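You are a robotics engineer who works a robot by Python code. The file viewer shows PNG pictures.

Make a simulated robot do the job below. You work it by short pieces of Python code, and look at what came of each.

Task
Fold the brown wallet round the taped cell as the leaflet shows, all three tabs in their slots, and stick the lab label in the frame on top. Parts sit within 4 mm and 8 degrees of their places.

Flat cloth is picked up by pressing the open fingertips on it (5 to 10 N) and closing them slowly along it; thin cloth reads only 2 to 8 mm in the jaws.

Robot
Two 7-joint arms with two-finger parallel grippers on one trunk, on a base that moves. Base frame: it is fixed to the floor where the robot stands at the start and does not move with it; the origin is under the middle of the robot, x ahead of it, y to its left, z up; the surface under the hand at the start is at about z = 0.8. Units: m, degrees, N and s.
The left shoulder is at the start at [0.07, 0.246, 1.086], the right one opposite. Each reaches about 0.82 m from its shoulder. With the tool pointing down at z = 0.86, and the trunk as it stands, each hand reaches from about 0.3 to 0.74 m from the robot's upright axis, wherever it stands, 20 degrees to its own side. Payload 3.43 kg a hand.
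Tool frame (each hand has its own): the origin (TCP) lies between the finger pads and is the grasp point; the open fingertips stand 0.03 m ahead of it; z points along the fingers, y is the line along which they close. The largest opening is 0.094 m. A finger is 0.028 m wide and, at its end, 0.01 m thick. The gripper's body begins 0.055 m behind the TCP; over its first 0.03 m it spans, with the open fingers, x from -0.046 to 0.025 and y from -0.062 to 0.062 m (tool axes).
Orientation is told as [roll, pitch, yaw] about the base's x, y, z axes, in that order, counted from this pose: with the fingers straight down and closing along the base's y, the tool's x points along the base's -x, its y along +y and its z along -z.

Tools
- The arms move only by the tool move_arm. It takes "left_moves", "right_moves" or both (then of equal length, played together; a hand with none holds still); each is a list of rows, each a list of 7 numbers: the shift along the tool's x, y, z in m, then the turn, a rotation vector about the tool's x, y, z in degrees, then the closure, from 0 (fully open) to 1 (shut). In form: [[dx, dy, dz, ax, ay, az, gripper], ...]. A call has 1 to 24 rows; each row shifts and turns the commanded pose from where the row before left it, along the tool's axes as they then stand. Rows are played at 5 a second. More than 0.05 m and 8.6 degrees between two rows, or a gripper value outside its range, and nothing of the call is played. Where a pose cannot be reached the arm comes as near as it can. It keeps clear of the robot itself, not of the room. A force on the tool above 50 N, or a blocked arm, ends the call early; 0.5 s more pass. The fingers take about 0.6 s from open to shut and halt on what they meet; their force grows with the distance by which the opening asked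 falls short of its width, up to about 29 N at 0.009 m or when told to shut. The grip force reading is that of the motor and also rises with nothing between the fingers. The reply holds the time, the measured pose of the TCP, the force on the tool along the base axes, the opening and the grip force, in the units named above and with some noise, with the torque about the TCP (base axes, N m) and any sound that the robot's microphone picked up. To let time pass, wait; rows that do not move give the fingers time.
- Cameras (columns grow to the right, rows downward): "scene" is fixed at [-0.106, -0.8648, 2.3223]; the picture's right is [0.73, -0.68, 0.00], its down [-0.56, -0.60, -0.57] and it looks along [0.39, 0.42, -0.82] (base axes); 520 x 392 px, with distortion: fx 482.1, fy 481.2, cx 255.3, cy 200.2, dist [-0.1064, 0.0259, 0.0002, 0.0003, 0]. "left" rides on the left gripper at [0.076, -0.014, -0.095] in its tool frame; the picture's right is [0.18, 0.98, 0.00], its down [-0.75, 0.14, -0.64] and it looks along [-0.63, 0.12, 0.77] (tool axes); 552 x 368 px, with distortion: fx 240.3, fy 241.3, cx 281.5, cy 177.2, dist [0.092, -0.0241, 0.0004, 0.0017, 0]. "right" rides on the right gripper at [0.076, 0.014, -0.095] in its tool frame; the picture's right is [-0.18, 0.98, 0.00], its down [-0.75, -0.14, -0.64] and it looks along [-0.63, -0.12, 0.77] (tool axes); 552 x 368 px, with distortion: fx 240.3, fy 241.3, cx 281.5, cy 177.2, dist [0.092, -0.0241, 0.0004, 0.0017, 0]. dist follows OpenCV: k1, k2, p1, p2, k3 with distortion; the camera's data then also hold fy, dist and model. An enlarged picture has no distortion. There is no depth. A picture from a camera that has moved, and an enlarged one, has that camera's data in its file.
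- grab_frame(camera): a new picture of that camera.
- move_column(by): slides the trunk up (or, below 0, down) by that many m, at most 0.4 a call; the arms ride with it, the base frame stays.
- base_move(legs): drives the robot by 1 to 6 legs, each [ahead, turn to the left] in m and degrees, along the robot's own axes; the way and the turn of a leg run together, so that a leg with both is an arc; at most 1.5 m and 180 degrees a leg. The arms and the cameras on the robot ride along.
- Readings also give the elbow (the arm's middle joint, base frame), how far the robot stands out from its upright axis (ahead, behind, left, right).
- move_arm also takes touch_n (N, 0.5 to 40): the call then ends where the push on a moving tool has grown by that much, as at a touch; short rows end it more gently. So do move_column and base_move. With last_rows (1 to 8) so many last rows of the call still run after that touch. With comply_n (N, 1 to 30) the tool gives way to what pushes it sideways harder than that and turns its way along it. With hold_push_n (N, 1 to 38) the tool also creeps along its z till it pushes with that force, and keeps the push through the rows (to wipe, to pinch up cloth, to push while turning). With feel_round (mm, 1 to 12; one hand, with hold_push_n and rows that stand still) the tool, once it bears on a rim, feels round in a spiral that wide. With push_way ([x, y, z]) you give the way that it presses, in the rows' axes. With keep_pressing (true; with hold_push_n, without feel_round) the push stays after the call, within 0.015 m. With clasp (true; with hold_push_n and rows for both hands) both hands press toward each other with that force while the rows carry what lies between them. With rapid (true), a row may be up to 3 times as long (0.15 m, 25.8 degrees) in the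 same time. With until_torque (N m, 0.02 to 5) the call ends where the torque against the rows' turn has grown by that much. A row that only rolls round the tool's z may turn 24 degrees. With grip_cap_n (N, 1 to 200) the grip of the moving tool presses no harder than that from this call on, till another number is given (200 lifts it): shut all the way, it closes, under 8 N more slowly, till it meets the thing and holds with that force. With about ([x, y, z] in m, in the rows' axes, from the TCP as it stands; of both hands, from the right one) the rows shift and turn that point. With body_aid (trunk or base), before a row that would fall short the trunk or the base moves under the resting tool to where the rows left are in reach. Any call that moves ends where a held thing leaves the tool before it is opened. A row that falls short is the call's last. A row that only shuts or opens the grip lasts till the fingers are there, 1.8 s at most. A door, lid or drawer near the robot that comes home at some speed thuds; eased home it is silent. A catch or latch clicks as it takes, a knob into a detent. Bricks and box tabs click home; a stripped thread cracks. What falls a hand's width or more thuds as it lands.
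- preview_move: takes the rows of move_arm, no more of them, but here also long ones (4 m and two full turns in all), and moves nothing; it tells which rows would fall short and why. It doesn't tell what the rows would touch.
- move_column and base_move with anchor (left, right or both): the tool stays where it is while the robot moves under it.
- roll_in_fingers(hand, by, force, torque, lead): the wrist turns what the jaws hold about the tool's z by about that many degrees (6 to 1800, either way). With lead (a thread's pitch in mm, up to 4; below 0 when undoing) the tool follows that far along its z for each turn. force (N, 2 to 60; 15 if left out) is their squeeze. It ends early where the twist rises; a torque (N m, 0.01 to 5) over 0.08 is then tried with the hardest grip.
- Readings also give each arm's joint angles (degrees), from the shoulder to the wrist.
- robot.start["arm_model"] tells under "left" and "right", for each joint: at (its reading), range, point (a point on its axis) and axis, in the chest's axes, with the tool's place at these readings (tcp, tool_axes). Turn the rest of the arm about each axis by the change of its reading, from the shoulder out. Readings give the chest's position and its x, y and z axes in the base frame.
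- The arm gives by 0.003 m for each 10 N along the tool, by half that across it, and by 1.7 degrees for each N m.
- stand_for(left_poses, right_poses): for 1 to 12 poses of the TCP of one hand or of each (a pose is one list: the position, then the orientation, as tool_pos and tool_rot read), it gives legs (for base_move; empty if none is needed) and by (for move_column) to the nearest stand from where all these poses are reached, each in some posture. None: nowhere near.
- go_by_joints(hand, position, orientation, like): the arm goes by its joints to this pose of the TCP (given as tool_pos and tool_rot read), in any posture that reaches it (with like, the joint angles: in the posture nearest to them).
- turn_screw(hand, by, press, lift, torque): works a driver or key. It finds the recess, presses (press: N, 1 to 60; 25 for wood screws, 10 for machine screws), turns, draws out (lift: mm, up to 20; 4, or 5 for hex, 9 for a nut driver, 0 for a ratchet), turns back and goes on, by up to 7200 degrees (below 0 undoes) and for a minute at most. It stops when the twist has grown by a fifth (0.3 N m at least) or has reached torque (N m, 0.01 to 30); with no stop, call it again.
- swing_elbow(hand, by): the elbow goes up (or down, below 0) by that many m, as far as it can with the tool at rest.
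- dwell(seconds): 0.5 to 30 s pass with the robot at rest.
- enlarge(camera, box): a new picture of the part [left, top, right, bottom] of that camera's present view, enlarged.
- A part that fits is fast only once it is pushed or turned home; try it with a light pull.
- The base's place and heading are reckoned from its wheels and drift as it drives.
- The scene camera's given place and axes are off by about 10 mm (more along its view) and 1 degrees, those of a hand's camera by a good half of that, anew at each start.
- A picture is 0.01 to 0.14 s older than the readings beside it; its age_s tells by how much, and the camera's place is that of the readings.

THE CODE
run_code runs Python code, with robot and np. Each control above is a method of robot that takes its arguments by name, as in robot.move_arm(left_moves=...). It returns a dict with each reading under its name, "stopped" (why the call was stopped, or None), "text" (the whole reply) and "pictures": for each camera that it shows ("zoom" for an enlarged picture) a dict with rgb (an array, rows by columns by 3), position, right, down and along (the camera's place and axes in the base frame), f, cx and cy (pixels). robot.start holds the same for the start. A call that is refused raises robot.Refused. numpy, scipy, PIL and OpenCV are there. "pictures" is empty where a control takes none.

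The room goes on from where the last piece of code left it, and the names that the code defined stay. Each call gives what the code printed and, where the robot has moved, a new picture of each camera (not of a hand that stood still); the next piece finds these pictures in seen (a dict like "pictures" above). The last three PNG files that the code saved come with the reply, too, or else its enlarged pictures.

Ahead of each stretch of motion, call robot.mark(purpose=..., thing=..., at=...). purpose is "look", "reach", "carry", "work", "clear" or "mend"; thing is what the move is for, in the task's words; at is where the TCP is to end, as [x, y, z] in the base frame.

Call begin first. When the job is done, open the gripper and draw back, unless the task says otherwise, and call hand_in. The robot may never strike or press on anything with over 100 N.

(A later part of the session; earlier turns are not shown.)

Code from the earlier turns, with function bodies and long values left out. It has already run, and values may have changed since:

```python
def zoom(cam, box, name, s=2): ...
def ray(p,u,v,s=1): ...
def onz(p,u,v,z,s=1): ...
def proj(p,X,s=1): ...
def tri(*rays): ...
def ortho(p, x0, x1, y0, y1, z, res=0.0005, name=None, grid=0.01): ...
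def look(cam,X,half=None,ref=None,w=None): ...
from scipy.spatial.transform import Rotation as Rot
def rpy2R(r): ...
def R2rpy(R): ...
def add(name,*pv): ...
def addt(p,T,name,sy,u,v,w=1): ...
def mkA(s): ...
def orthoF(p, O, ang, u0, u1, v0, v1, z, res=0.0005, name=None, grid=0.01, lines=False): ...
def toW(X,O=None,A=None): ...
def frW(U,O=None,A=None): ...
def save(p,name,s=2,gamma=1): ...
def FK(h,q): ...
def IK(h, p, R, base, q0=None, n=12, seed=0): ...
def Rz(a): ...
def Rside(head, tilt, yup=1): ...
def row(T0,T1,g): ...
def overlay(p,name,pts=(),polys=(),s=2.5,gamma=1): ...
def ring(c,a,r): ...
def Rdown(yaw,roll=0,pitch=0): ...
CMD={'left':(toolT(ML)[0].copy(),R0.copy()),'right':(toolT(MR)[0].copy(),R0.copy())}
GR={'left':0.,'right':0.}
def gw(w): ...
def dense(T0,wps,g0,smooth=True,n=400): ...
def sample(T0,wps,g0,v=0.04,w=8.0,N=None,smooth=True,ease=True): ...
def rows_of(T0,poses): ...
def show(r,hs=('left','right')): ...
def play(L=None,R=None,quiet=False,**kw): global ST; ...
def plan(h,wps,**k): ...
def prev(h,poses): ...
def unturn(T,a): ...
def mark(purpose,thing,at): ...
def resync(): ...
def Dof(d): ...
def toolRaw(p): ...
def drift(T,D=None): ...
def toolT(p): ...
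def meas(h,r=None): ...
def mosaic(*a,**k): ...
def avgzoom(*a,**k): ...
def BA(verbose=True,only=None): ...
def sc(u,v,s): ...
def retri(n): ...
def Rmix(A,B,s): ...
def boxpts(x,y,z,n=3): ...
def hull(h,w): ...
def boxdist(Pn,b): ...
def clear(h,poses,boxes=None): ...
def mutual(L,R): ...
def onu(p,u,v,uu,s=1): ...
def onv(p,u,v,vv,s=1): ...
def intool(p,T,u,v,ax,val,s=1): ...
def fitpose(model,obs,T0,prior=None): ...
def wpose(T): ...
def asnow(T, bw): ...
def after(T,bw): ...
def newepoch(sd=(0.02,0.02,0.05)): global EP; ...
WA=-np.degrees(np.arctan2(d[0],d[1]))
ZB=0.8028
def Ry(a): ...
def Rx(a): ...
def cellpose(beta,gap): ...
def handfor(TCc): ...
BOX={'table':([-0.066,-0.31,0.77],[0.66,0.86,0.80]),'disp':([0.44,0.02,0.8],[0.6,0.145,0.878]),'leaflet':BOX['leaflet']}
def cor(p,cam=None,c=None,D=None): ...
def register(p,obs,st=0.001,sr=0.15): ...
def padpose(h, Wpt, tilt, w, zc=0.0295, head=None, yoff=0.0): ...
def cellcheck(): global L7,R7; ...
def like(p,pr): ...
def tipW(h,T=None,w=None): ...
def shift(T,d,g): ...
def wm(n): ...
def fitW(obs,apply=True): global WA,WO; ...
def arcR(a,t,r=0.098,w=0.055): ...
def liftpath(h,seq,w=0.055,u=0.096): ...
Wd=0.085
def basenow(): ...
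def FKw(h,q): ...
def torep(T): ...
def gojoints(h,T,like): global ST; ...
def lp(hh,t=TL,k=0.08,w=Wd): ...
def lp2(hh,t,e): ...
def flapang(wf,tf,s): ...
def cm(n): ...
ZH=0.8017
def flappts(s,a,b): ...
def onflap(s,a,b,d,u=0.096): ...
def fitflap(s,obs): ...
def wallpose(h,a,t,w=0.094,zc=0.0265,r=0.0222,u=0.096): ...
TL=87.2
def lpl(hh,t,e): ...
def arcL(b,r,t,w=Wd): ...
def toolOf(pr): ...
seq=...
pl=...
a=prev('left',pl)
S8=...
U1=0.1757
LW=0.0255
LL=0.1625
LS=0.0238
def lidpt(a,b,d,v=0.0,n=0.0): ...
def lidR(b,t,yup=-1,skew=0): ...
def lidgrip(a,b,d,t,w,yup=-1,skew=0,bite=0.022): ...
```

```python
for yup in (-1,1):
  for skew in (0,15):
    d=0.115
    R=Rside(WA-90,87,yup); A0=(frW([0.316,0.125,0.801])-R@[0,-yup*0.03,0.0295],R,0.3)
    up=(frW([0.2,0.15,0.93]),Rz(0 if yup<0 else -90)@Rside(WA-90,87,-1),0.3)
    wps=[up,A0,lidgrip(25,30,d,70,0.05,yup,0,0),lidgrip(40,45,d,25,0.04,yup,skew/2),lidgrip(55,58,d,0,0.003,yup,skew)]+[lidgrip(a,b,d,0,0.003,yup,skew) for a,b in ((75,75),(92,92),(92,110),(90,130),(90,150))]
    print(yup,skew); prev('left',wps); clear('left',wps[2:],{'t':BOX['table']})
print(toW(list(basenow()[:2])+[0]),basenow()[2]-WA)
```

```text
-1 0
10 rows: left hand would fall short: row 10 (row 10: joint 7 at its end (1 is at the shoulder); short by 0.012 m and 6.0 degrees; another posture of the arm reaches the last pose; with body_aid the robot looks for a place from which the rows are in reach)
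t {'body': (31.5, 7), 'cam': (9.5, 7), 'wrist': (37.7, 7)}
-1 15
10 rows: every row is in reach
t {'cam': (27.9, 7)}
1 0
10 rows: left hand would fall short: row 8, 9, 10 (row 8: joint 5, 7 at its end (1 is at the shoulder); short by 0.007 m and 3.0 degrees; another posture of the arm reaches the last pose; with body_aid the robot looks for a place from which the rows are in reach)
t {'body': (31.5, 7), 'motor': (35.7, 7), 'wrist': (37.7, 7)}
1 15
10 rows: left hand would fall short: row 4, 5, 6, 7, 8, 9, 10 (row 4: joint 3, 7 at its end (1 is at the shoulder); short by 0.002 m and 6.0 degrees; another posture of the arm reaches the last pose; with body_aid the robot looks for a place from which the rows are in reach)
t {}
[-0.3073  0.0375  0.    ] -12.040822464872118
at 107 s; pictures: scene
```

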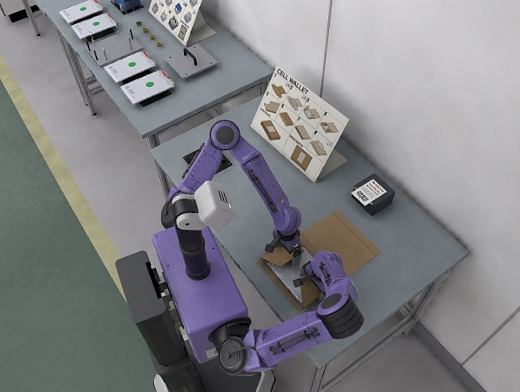

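```python
wl=[padpose('left',[0.096,0.124,0.8255],84,0.094),padpose('left',[0.098,0.1235,0.838],76,0.094),padpose('left',[0.102,0.106,0.843],66,0.085),padpose('left',[0.108,0.092,0.8365],57,0.05),padpose('left',[0.112,0.088,0.8305],53,0.006)]
pl=plan('left',wl,N=13)
def leanR(T,pt,ang):
    c=frW(pt); Q=Rz(WA)@Ry(-ang)@Rz(-WA); return (c+Q@(T[0]-c),Q@T[1],T[2])
def rp(pt,t,ang,w=0.094): return leanR(padpose('right',pt,t,w),pt,ang)
wr=[rp([0.096,-0.134,0.812],78,0),rp([0.085,-0.128,0.848],80,6),rp(onflap(-1,60,116,0.070,0.068),82,14)]
pr=plan('right',wr,N=13)
mutual(pl,pr)
def prev2(L,R):
    r=robot.preview_move(left_moves=rows_of(CMD['left'],L),right_moves=rows_of(CMD['right'],R)); print(len(L),'rows:',r['text']); return 'every row' in r['text']
if prev2(pl,pr):
    mark('work','side flaps of the wallet',pl[-1][0]); r=play(L=pl,R=pr); print(tipW('left'),tipW('right'))
    S8=mosaic('scene',[245,215,355,320],6); save(S8,'b.png',1.5)
    R7=mosaic('right',[50,0,552,250],2); save(R7,'c.png',1.1,0.8)
```

```text
hands apart (0.0367, 0, 'f-', 'f+')
13 rows: every row is in reach
t 109.9 stopped: None base [0.1424, -0.2642, -19.5] chest z 1.0874
  left W [0.1122 0.101  0.8564] err mm [-0.1 -2.3  0.5] deg [ 0.1  0.1 -0.2] F(W) [-0.7  0.2 -0.9] M(W) [0.02 0.03 0.02] w 0.0066 g 0.1 q [129, 66, 33, 131, -60, -36, 64] elb [0.49 0.15 1.15]
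  right W [ 0.0598 -0.0585  0.9169] err mm [ 0.5  0.4 -1.1] deg [0.1 0.3 0.2] F(W) [ 0.3  0.1 -0.1] M(W) [-0.    0.01  0.  ] w 0.0935 g 0.1 q [150, 10, 44, 127, -46, -35, 76] elb [ 0.27 -0.61  1.33]
  > left joints allow a turn about the tool's z of: [240.0, -220.0]
  > right joints allow a turn about the tool's z of: [160.0, -280.0]
[0.1121 0.086  0.8308] [ 0.0683 -0.1006  0.8821]
at 110 s; pictures: scene, right, left, b.png, c.png
```

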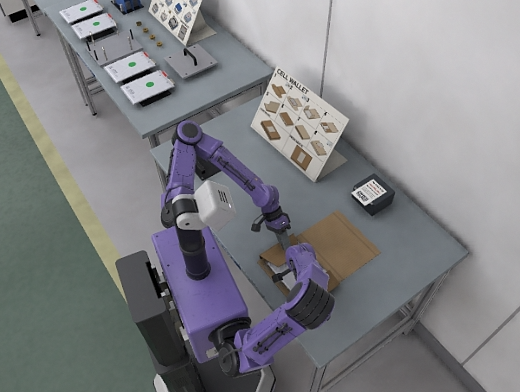

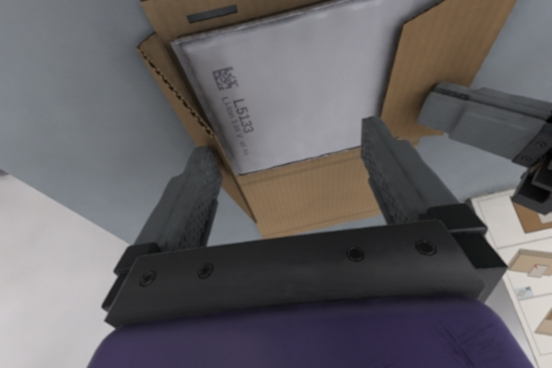

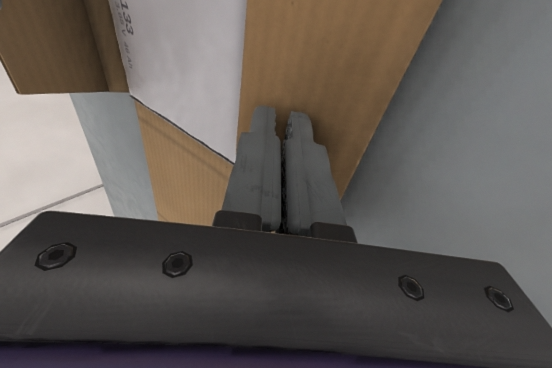

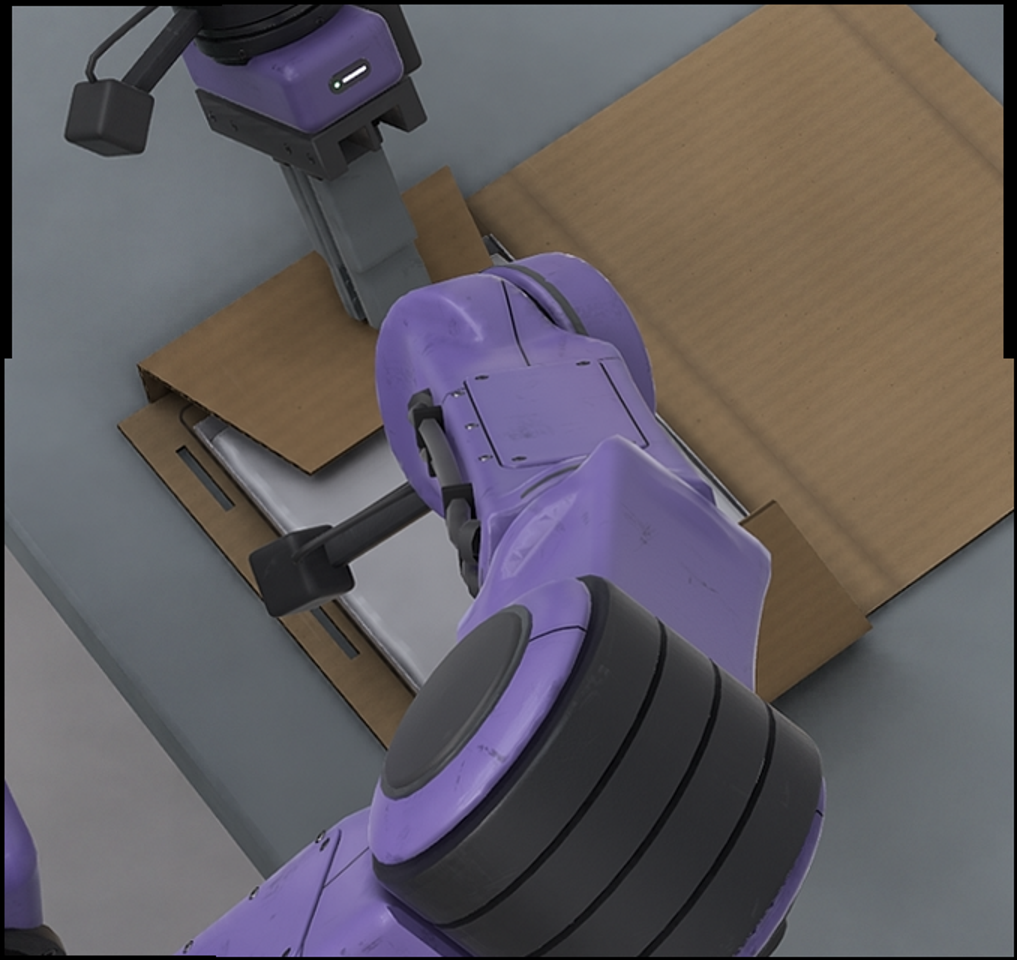

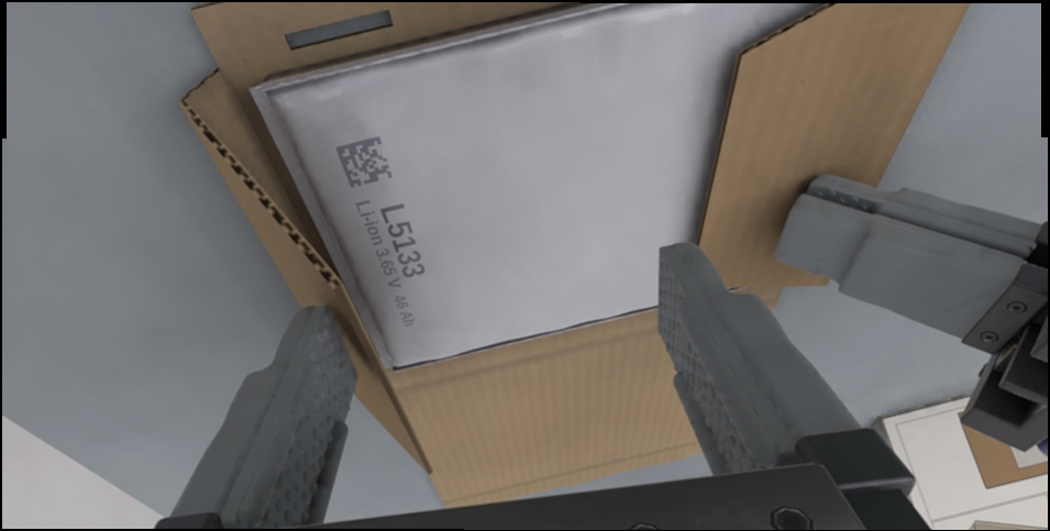

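```python
R8=register(R7,[(wm('fr'),*sc(193,10,1.1)),(wm('s3o'),*sc(291,50,1.1)),(wm('s3i'),*sc(392,26,1.1)),(wm('lidr'),*sc(444,504,1.1))])
print('cell marks off by',[(toW(onz(R8,*uv,cm(n)[2],1.1))-toW(cm(n)))[:2]*1000 for n,uv in (('c_qr',(335,148)),('c_nl',(249,89)))])
abL=fitflap(1,[(S8,'wf',139,367,1.5),(S8,'tf',312,473,1.5),(S8,'wb',448,168,1.5),(R8,'tf',740,54,1.1)])
abR=fitflap(-1,[(R8,'wf',184,102,1.1),(R8,'tf',336,284,1.1),(R8,'tb',430,473,1.1),(S8,'tb',774,502,1.5),(S8,'wb',870,627,1.5)])
```

```text
reg [-1.6 -0.3  1.6] [-0.07 -0.14  0.27] [-0.7  0.6  0.6 -0.6 -0.4 -0.3  3.5  7.1]
cell marks off by [array([ 0.4108, -1.0731]), array([ 0.69  , -1.6335])]
wall, flap angle [ 68.3 178.6] res [-1.2  1.2 -1.6  0.9 -1.1 -0.2 -0.5  1.3] {'wf': array([0.0163, 0.1283, 0.8212]), 'tf': array([0.0414, 0.0486, 0.8231])}
wall, flap angle [ 63.1 118.2] res [-0.8 -2.5  0.   0.9 -0.4 -2.   0.8 -1.   1.2 -2.4] {'wf': array([ 0.0163, -0.13  ,  0.8204]), 'tf': array([ 0.0414, -0.0924,  0.8907])}
at 110 s; pictures: none, as the robot has not moved
```

```python
wr=[rp(onflap(-1,68,130,0.0705,0.068),83,15),rp(onflap(-1,78,152,0.0705,0.066),86,18),rp(np.array(onflap(-1,87,171,0.072,0.064))+[0,0,0.002],89,20),rp([0.063,-0.047,0.8275],90,20)]
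pr=plan('right',wr,N=11)
pl=plan('left',[shift(CMD['left'],[0,-0.0075,0],GR['left'])],N=7); pl+=[pl[-1]]*4
mutual(pl,pr)
if prev2(pl,pr):
    mark('work','side flaps of the wallet',pr[-1][0]); r=play(L=pl,R=pr); print(tipW('left'),tipW('right'))
    S8=mosaic('scene',[245,215,355,320],6); save(S8,'b.png',1.5)
    R7=mosaic('right',[0,0,552,250],2); save(R7,'c.png',1.1,0.8)
```

```text
hands apart (0.0248, 9, 'f-', 'f+')
11 rows: every row is in reach
t 112.9 stopped: None base [0.1424, -0.2642, -19.5] chest z 1.0859
  left W [0.1118 0.0946 0.8558] err mm [-0.3 -1.2 -0.1] deg [ 0.2 -0.  -0.1] F(W) [ 0.1 -0.1  0.4] M(W) [ 0.01 -0.01 -0.01] w 0.0066 g 0.1 q [128, 63, 34, 131, -60, -35, 65] elb [0.5  0.14 1.16]
  right W [0.0535 0.0007 0.8556] err mm [0.7 0.6 0.4] deg [ 0.   0.3 -0. ] F(W) [-0.2 -0.1  0.5] M(W) [-0.03  0.02  0.  ] w 0.0935 g 0.0 q [138, -6, 52, 122, -72, -44, 115] elb [ 0.33 -0.54  1.29]
  > left joints allow a turn about the tool's z of: [240.0, -220.0]
  > right joints allow a turn about the tool's z of: [60.0, -290.0]
[0.1118 0.0796 0.8302] [ 0.0634 -0.0461  0.8278]
at 113 s; pictures: scene, right, left, b.png, c.png
```

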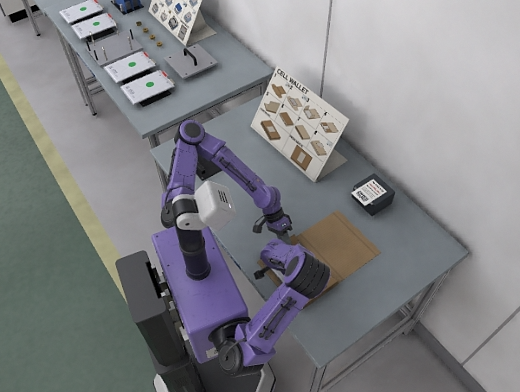

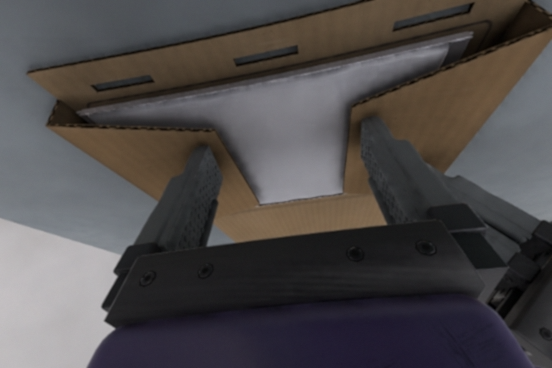

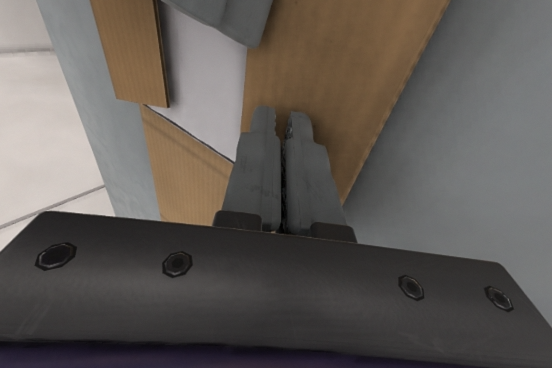

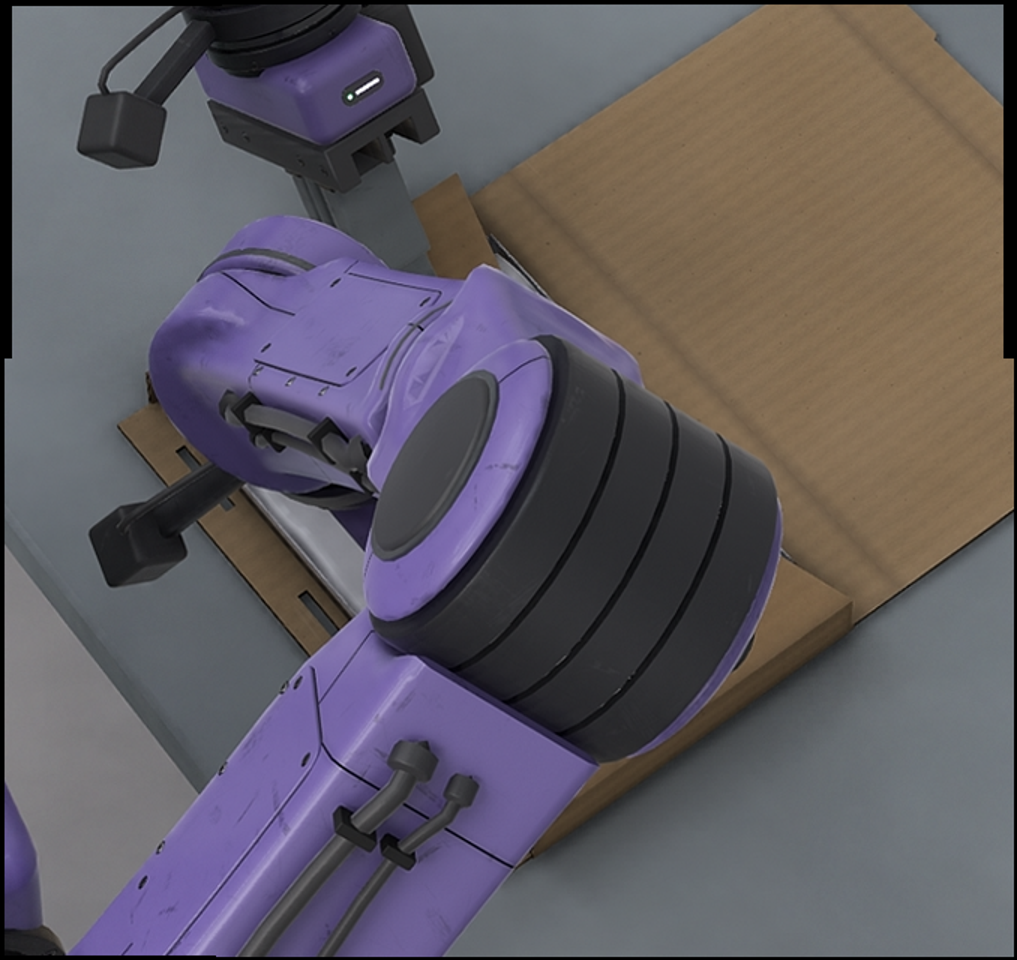

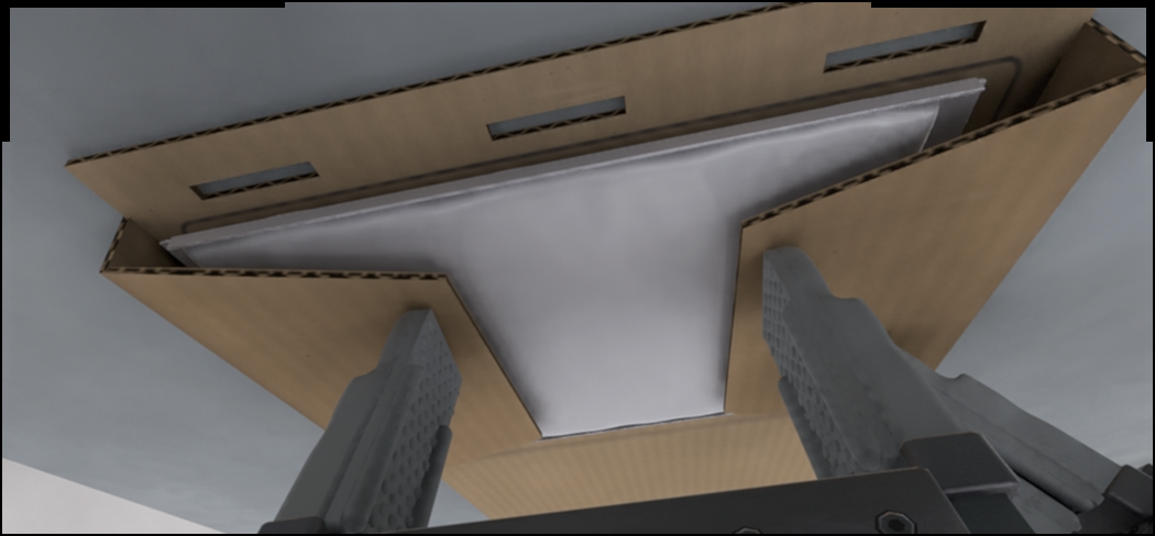

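```python
R8=register(R7,[(wm('fr'),*sc(66,166,1.1)),(wm('s3o'),*sc(202,199,1.1)),(wm('s2l'),*sc(626,113,1.1)),(wm('s1i'),*sc(823,72,1.1)),(wm('s1o'),*sc(978,41,1.1))])
abL=fitflap(1,[(R8,'wf',1146,66,1.1),(R8,'tf',742,225,1.1),(R8,'tb',725,413,1.1),(S8,'wb',457,175,1.5)])
abR=fitflap(-1,[(R8,'wf',105,269,1.1),(R8,'tf',444,277,1.1),(R8,'tb',542,438,1.1),(S8,'wb',851,600,1.5)])
DG=0.118
def lidpad(a,b,v,t,w,n=-0.001,d=None,skew=0,zc=0.0295):
    R=lidR(b,t,-1,skew); return (frW(lidpt(a,b,d or DG,v,n))-R@[0,w/2,zc],R,gw(w))
ug=lidpt(0,0,DG)[0]
wl=[padpose('left',[0.125,0.092,0.850],57,0.015),padpose('left',[0.22,0.12,0.848],72,0.06),padpose('left',[ug-0.01,0.127,0.822],85,Wd),padpose('left',[ug,0.127,0.8045],TL,Wd)]
pl=plan('left',wl,v=0.03,w=6); pl+=[pl[-1]]
c=CMD['right']; pr=[shift(c,[0,0,-0.009*min(1,(i+1)/6)],0) for i in range(len(pl))]
if prev2(pl,pr):
    mark('reach','lid of the wallet',pl[-1][0]); r=play(L=pl,R=pr); print(tipW('left'),tipW('right'))
    La=mosaic('left',[200,0,480,230],2.5); save(La,'a.png',1.5,0.8); print(tipW('left',toolT(La)))
```

```text
reg [-1.1 -0.4  0.2] [-0.14  0.05  0.08] [-0.6  0.2  1.   0.3 -0.8 -0.1  1.8 -0.1 -0.5 -0.3]
wall, flap angle [ 88. 181.] res [ 4.1  1.5 -2.9  1.5 -2.6 -0.4  0.2  1.6] {'wf': array([0.0163, 0.1212, 0.8227]), 'tf': array([0.0414, 0.0415, 0.8213])}
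wall, flap angle [ 96.5 181. ] res [-1.4  0.2  1.3  0.8  0.2 -1.   0.3 -1. ] {'wf': array([ 0.0163, -0.1181,  0.8226]), 'tf': array([ 0.0414, -0.0384,  0.8211])}
11 rows: every row is in reach
t 116.1 stopped: None base [0.1424, -0.2642, -19.5] chest z 1.087
  left W [0.3193 0.0857 0.8363] err mm [ 0.1 -0.3  0.3] deg [-0.  -0.1 -0.1] F(W) [-1.1  0.5  0. ] M(W) [ 0.05 -0.01  0.02] w 0.0854 g 0.1 q [111, 22, 42, 73, -34, -70, 64] elb [ 0.57 -0.06  1.17]
  right W [0.0514 0.0006 0.8501] err mm [-1.4  0.8  3.9] deg [-0.   0.   0.2] F(W) [-0.6 -2.7 14.6] M(W) [-0.15  0.03 -0.01] w 0.0934 g 0.2 q [138, -6, 51, 122, -74, -44, 117] elb [ 0.34 -0.53  1.28]
  > left joints allow a turn about the tool's z of: [250.0, -150.0]
  > right joints allow a turn about the tool's z of: [60.0, -290.0]
[0.3195 0.1269 0.8047] [ 0.0616 -0.0461  0.8224]
[0.3209 0.1271 0.8048]
at 116 s; pictures: scene, right, left, a.png
```

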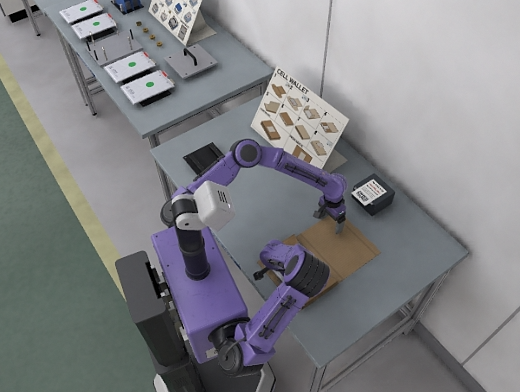

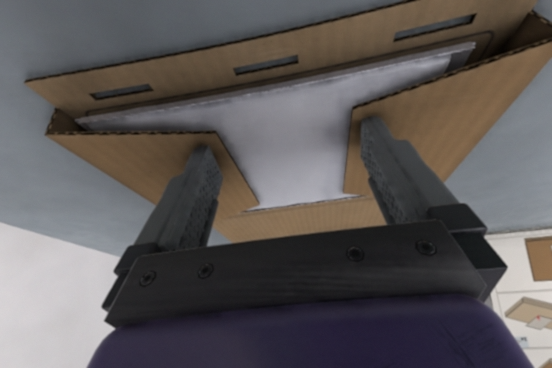

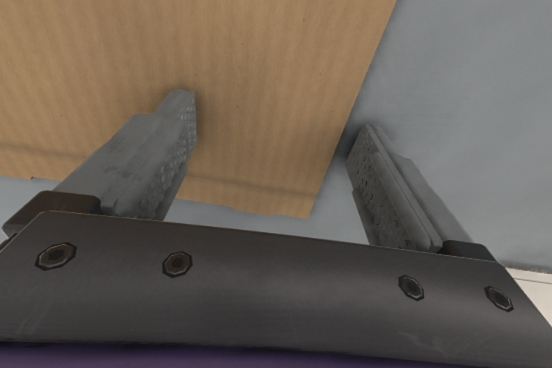

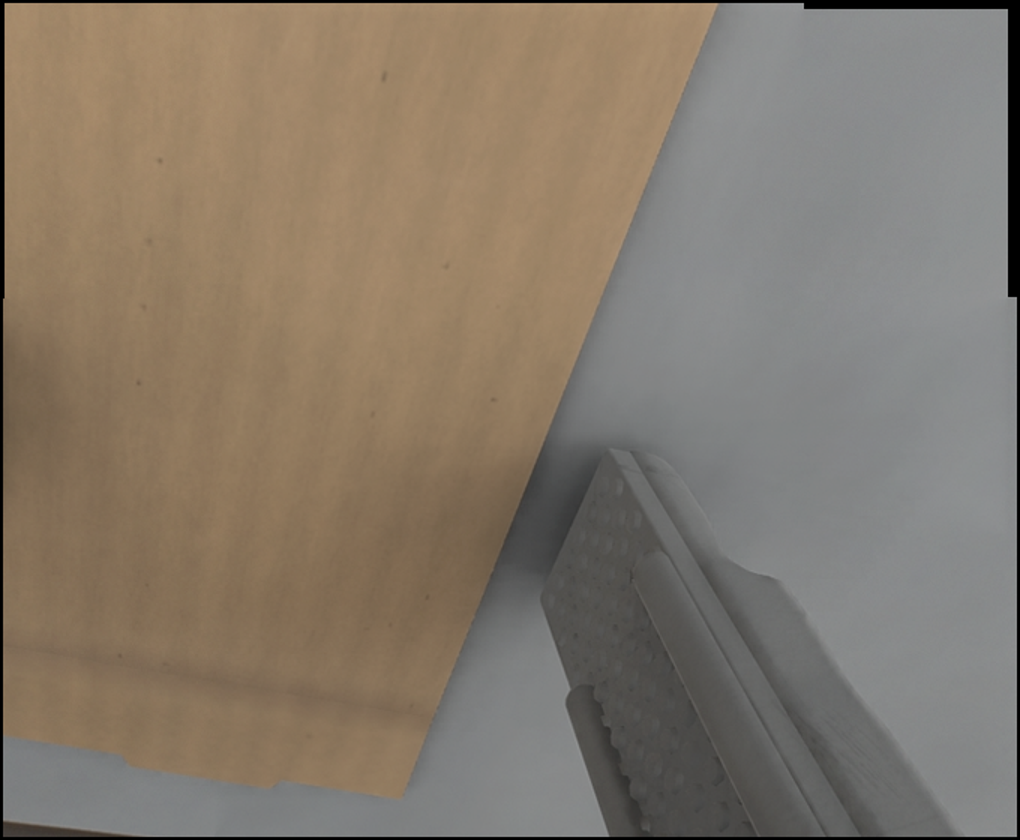

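```python
q=cor(La); e=[toW(onz(q,*uv,ZB,1.5)) for uv in ((717,5),(403,798))]; print(e)
ve=(e[0][1]+e[1][1])/2
pl=[padpose('left',[ug,ve+dv,z],TL,Wd) for dv,z in ((0.006,0.8028),(0.0045,0.801),(0.003,0.7997),(0.0015,0.7992),(0,0.7992),(-0.0012,0.7992),(-0.0018,0.7992),(-0.0018,0.7992),(-0.0018,0.7992))]
mark('work','lid of the wallet',lidgrip(90,150,DG,0,0.003,-1,15)[0]); r=play(L=pl); print(tipW('left')); show(r,('right',))
La=avgzoom('left',[310,100,420,190],1); save(La,'a.png',1.5,0.8)
```

```text
[array([0.2563, 0.1193, 0.8028]), array([0.3891, 0.1195, 0.8028])]
t 117.9 stopped: None base [0.1424, -0.2642, -19.5] chest z 1.087
  left W [0.3198 0.0767 0.8318] err mm [0.6 0.  1.1] deg [ 0.4 -0.1 -0.3] F(W) [1.8 3.4 3.7] M(W) [ 0.27  0.   -0.06] w 0.0858 g 1.7 q [110, 20, 42, 71, -33, -70, 64] elb [ 0.57 -0.07  1.16]
  > left joints allow a turn about the tool's z of: [250.0, -150.0]
[0.3201 0.1183 0.8005]
t 117.9 stopped: None base [0.1424, -0.2642, -19.5] chest z 1.087
  right W [0.0514 0.0009 0.8502] err mm [-1.4  1.1  4. ] deg [-0.   0.   0.2] F(W) [ 0.4 -1.7 14.2] M(W) [-0.17  0.04 -0.02] w 0.0935 g 0.0 q [138, -6, 51, 122, -74, -44, 117] elb [ 0.34 -0.53  1.28]
  > left joints allow a turn about the tool's z of: [250.0, -150.0]
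at 118 s; pictures: scene, left, a.png
```

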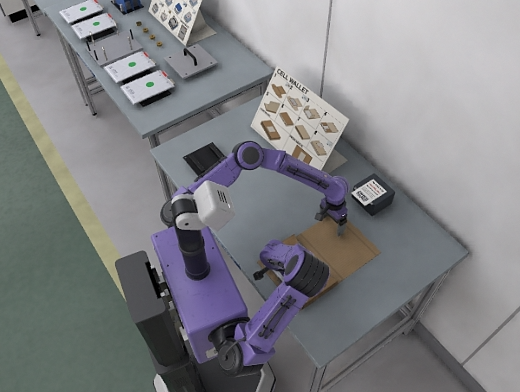

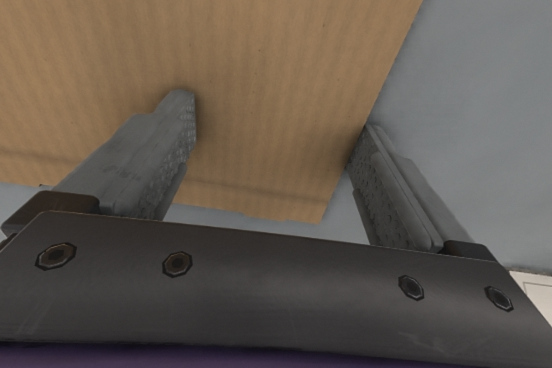

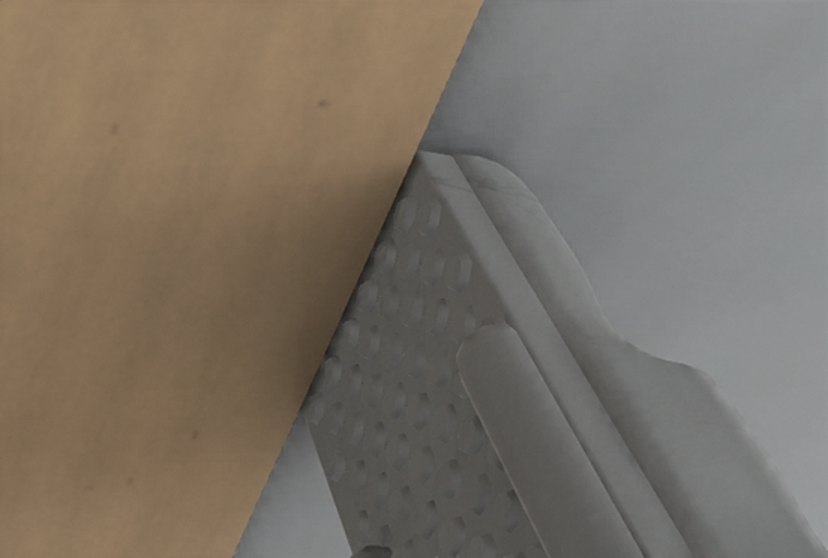

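```python
def lidlift(b,dv,t,roll,n=-0.0015,w=Wd):
    R=lidR(roll,t,-1,0); return (frW(lidpt(b,b,DG,ve+dv,n))-R@[0,w/2,0.0295],R,gw(w))
pl=[lidlift(0,-0.0026,TL,0,-0.0026),lidlift(0,-0.003,TL,0,-0.002),lidlift(0.3,-0.0033,TL,0.1),lidlift(1,-0.0036,87,0.5),lidlift(2,-0.0038,86.5,1.2),lidlift(3.3,-0.004,86,2.2),lidlift(4.8,-0.0041,85,3.4),lidlift(6,-0.0042,84,4.3),lidlift(6,-0.0042,84,4.3)]
r=play(L=pl); print(tipW('left'))
La=avgzoom('left',[310,100,420,190],1); save(La,'a.png',1.5,0.8)
S8=mosaic('scene',[300,200,390,290],6); save(S8,'b.png',1.5)
```

```text
t 119.9 stopped: None base [0.1424, -0.2642, -19.5] chest z 1.0875
  left W [0.3157 0.076  0.8487] err mm [-0.4 -0.  -0.2] deg [ 0.4 -0.6 -0.2] F(W) [ 0.8  2.9 -0.8] M(W) [ 0.11 -0.05 -0.04] w 0.0859 g 1.6 q [114, 24, 42, 79, -40, -64, 66] elb [ 0.57 -0.05  1.18]
  > left joints allow a turn about the tool's z of: [250.0, -160.0]
[0.3186 0.1159 0.8153]
at 120 s; pictures: scene, left, a.png, b.png
```

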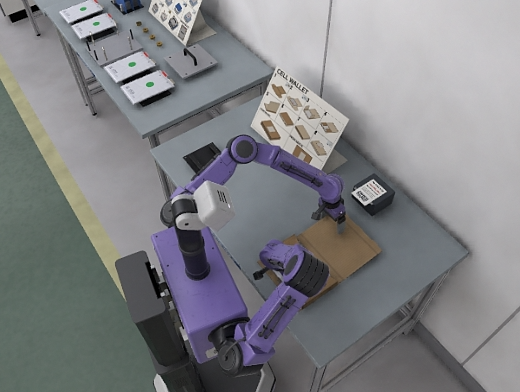

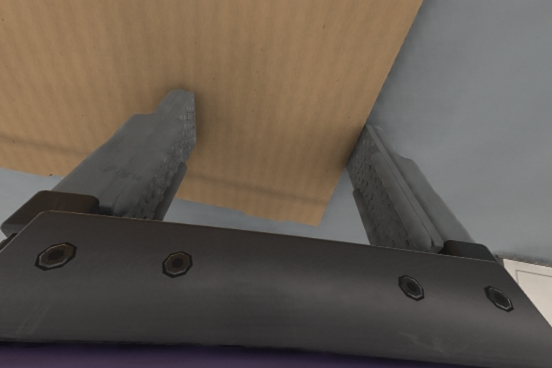

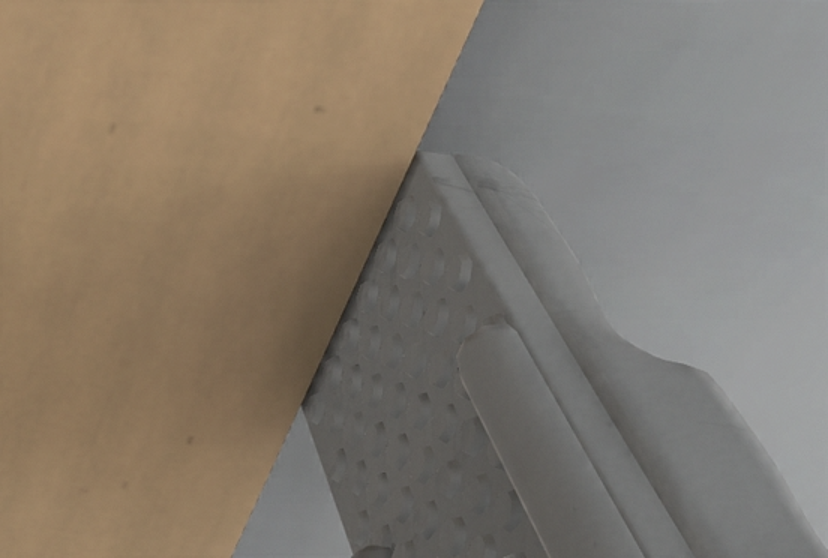

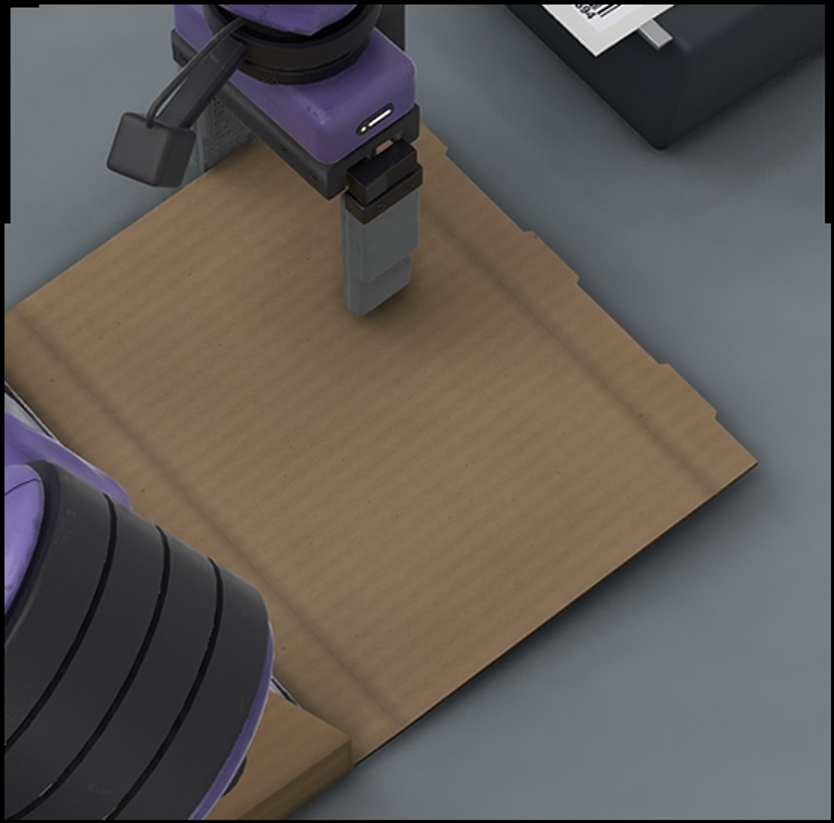

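```python
def lidR2(b,t,skew):
    for s in (1,-1):
        if np.allclose(lidR(0,0,-1,0)@Ry(s*10),lidR(0,0,-1,10),atol=1e-6): return lidR(b,t,-1,0)@Ry(s*skew)
def lidlift2(b,dv,t,skew,n=-0.0015,w=Wd,zc=0.0295,a=None):
    R=lidR2(b,t,skew); return (frW(lidpt(b if a is None else a,b,DG,ve+dv,n))-R@[0,w/2,zc],R,gw(w))
print(np.degrees(Rot.from_matrix(lidR2(6,84,1.7)@CMD['left'][1].T).as_rotvec()))
seq=[(7,-0.0044,82.5,2.3),(9,-0.0047,79,3.5),(11.5,-0.005,74.5,5),(14,-0.0053,70,7),(17,-0.0056,65,9),(20,-0.0059,60,11),(23,-0.0062,55,13),(26,-0.0066,50,14),(28.5,-0.007,46,15),(30,-0.0075,44,15)]
pl=[lidlift2(*x) for x in seq]; clear('left',pl); a=prev('left',pl)
if 'every row' in a['text']:
    r=play(L=pl); print(tipW('left'))
    La=avgzoom('left',[310,100,420,190],1); save(La,'a.png',1.5,0.8)
    S8=mosaic('scene',[290,190,390,290],6); save(S8,'b.png',1.5)
```

```text
[ 0.0147 -0.0112 -0.177 ]
table {'f+': (14.8, 0), 'f-': (27.1, 0)}
disp {}
leaflet {}
10 rows: every row is in reach
t 122.8 stopped: None base [0.1424, -0.2642, -19.5] chest z 1.0875
  left W [0.2813 0.1029 0.9186] err mm [-0.9  0.1 -1. ] deg [ 0.1 -0.1 -0.1] F(W) [ 0.1 -0.7  0.1] M(W) [-0.    0.01  0.01] w 0.0854 g 0.1 q [111, 58, 59, 99, -34, -48, 23] elb [0.53 0.11 1.14]
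  > left joints allow a turn about the tool's z of: [210.0, -210.0]
[0.3    0.1121 0.8711]
at 123 s; pictures: scene, left, a.png, b.png
```

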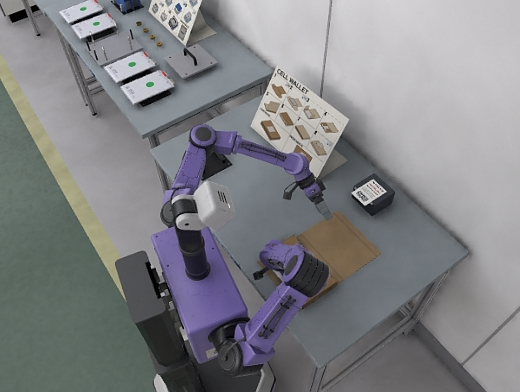

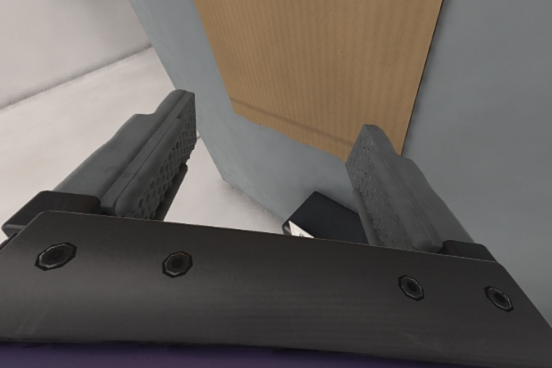

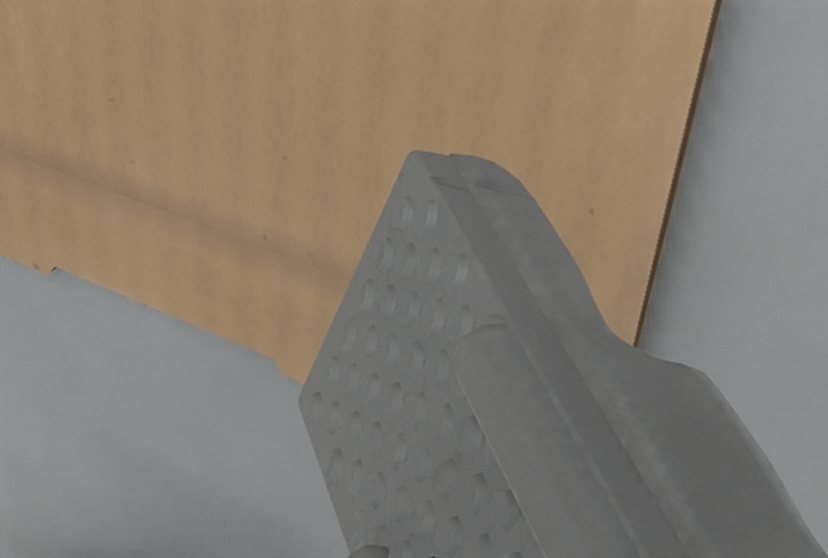

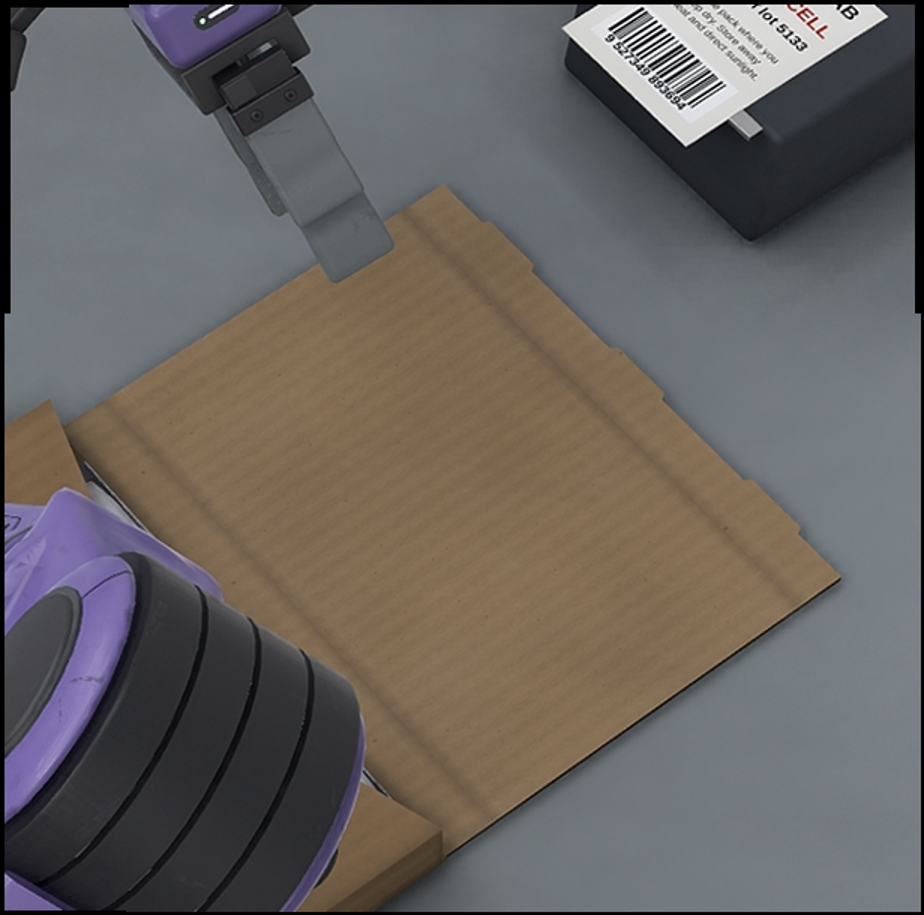

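```python
L7=mosaic('left',[180,0,470,190],3); save(L7,'a.png',1.3,0.8)
R7=mosaic('right',[0,0,552,250],2); save(R7,'c.png',1.1,0.8)
S9=mosaic('scene',[245,235,345,320],6); save(S9,'b.png',1.5)
```

```text
at 123 s; pictures: a.png, c.png, b.png
```

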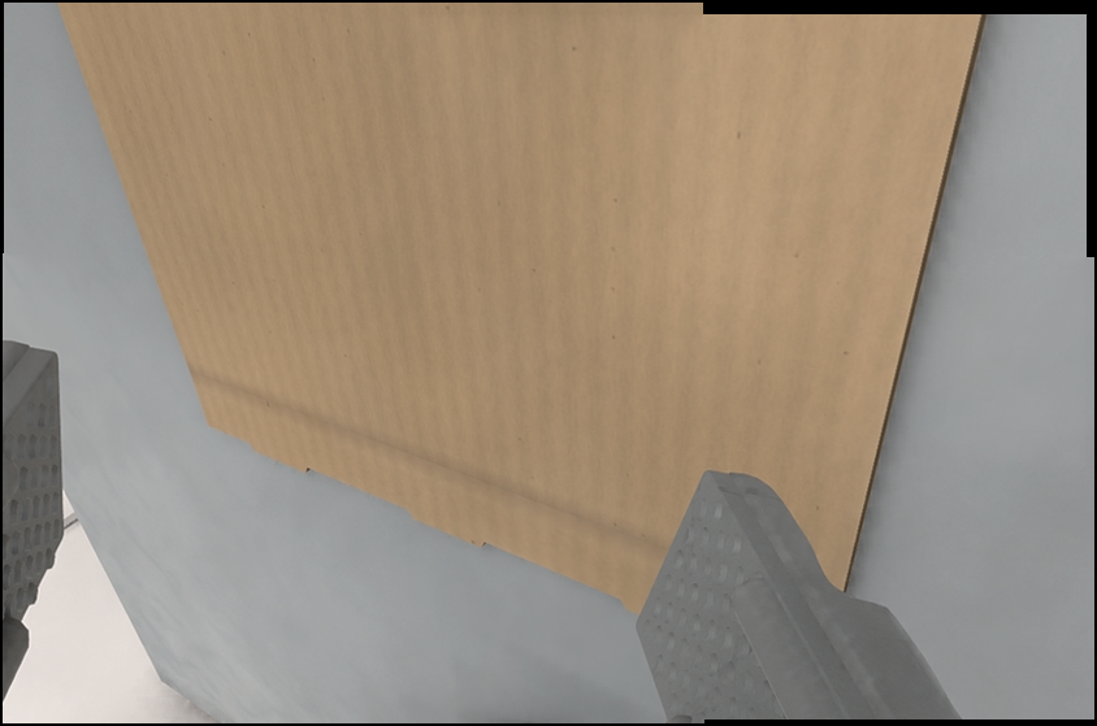

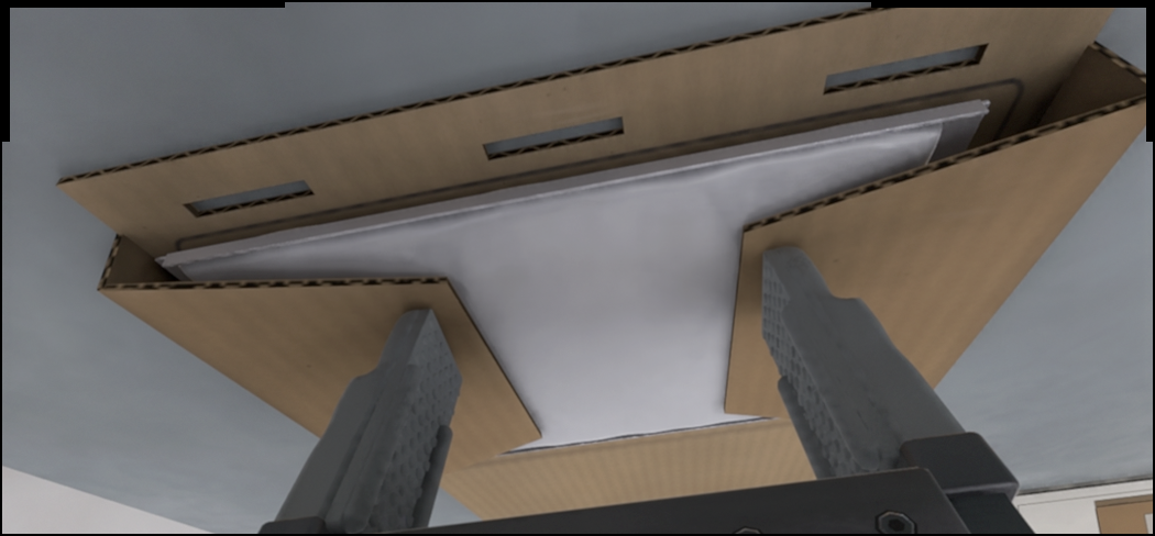

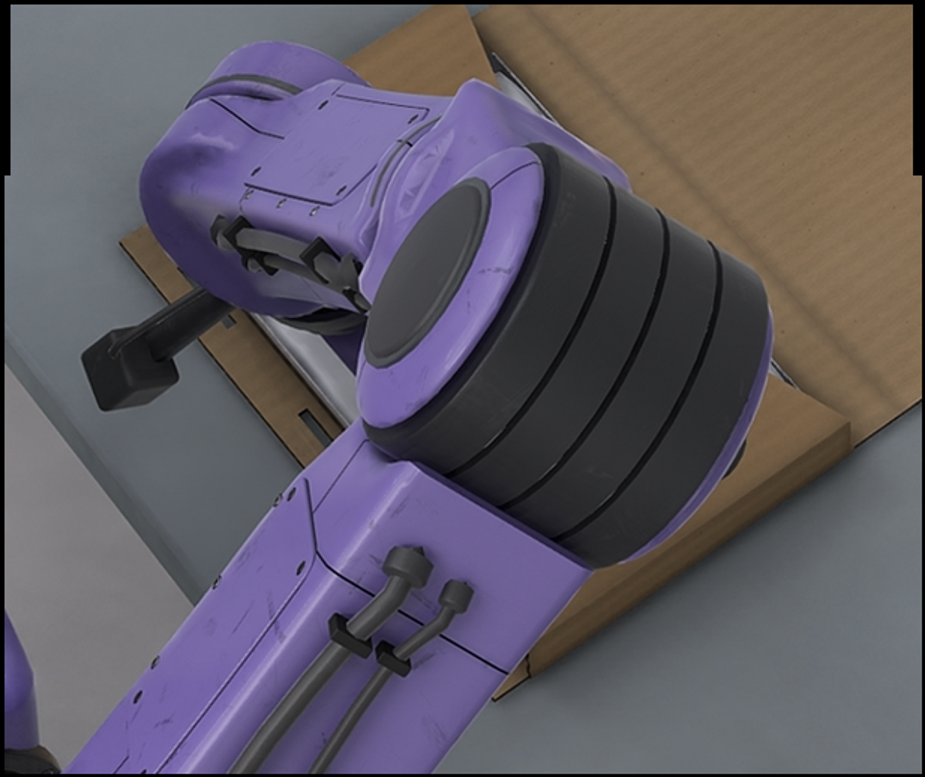

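```python
fitW([(S9,'fl',*sc(120,242,1.5)),(S9,'fr',*sc(498,698,1.5)),(S9,'s2l',*sc(307,408,1.5)),(S8,'lidl',*sc(443,183,1.5)),(S8,'lidr',*sc(841,577,1.5))])
X,e=tri(ray(cor(S8),841,577,1.5),ray(cor(L7),208,425,1.3)); print(toW(X),e)
X,e=tri(ray(cor(S8),619,347,1.5),ray(cor(L7),482,546,1.3)); print(toW(X),e)
print([toW(onz(cor(L7),*uv,ZB,1.3)) for uv in ((980,16),(843,590))])
```

```text
wallet moved [0.7 0.6 0. ] -0.75 res [ 0.5 -0.5 -1.2  0.1  1.   0.4 -0.3  0.7 -0.  -0.6]
[ 0.3879 -0.1203  0.8019] [0.0002, 0.0002]
[0.3914 0.0142 0.8015] [0.0004, 0.0004]
[array([0.2503, 0.1205, 0.8028]), array([0.3567, 0.1207, 0.8028])]
at 123 s; pictures: none, as the robot has not moved
```

```python
def farpose(u,z,t=TL,w=Wd,v=0.04): return padpose('left',[u,v,z],t,w,head=-180)
c=CMD['left']; e=farpose(0.3935,0.8045)
pl=plan('left',[(frW([0.335,0.055,0.875]),Rmix(c[1],e[1],0.75),gw(Wd)),farpose(0.3935,0.812),e]); pl+=[pl[-1]]
clear('left',pl)
RL=LL+LS
a=prev('left',pl[::2]+[farpose(U1+LW+RL*np.cos(np.radians(b)),ZH+RL*np.sin(np.radians(b)),85) for b in (0,20,40,60,85)])
if 'every row' in a['text']:
    mark('mend','lid of the wallet',pl[-1][0]); r=play(L=pl); print(tipW('left'))
    La=mosaic('left',[200,0,480,230],2.5); save(La,'a.png',1.5,0.8); print(tipW('left',toolT(La)))
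```

```text
table {'f+': (3.5, 12), 'f-': (8.2, 12)}
disp {'f+': (28.5, 11), 'body': (39.4, 12)}
leaflet {}
12 rows: every row is in reach
t 126.0 stopped: None base [0.1424, -0.2641, -19.5] chest z 1.0879
  left W [0.3514 0.0375 0.8351] err mm [-1.4 -2.4 -0.9] deg [ 0.2 -0.2  0. ] F(W) [ 0.5  0.3 -0.1] M(W) [-0.02 -0.04 -0.04] w 0.0854 g 0.1 q [95, 11, 62, 45, -38, -92, -22] elb [ 0.57 -0.13  1.1 ]
  > left joints allow a turn about the tool's z of: [160.0, -210.0]
[0.3928 0.0376 0.8037]
[0.3945 0.0394 0.8037]
at 126 s; pictures: scene, left, a.png
```

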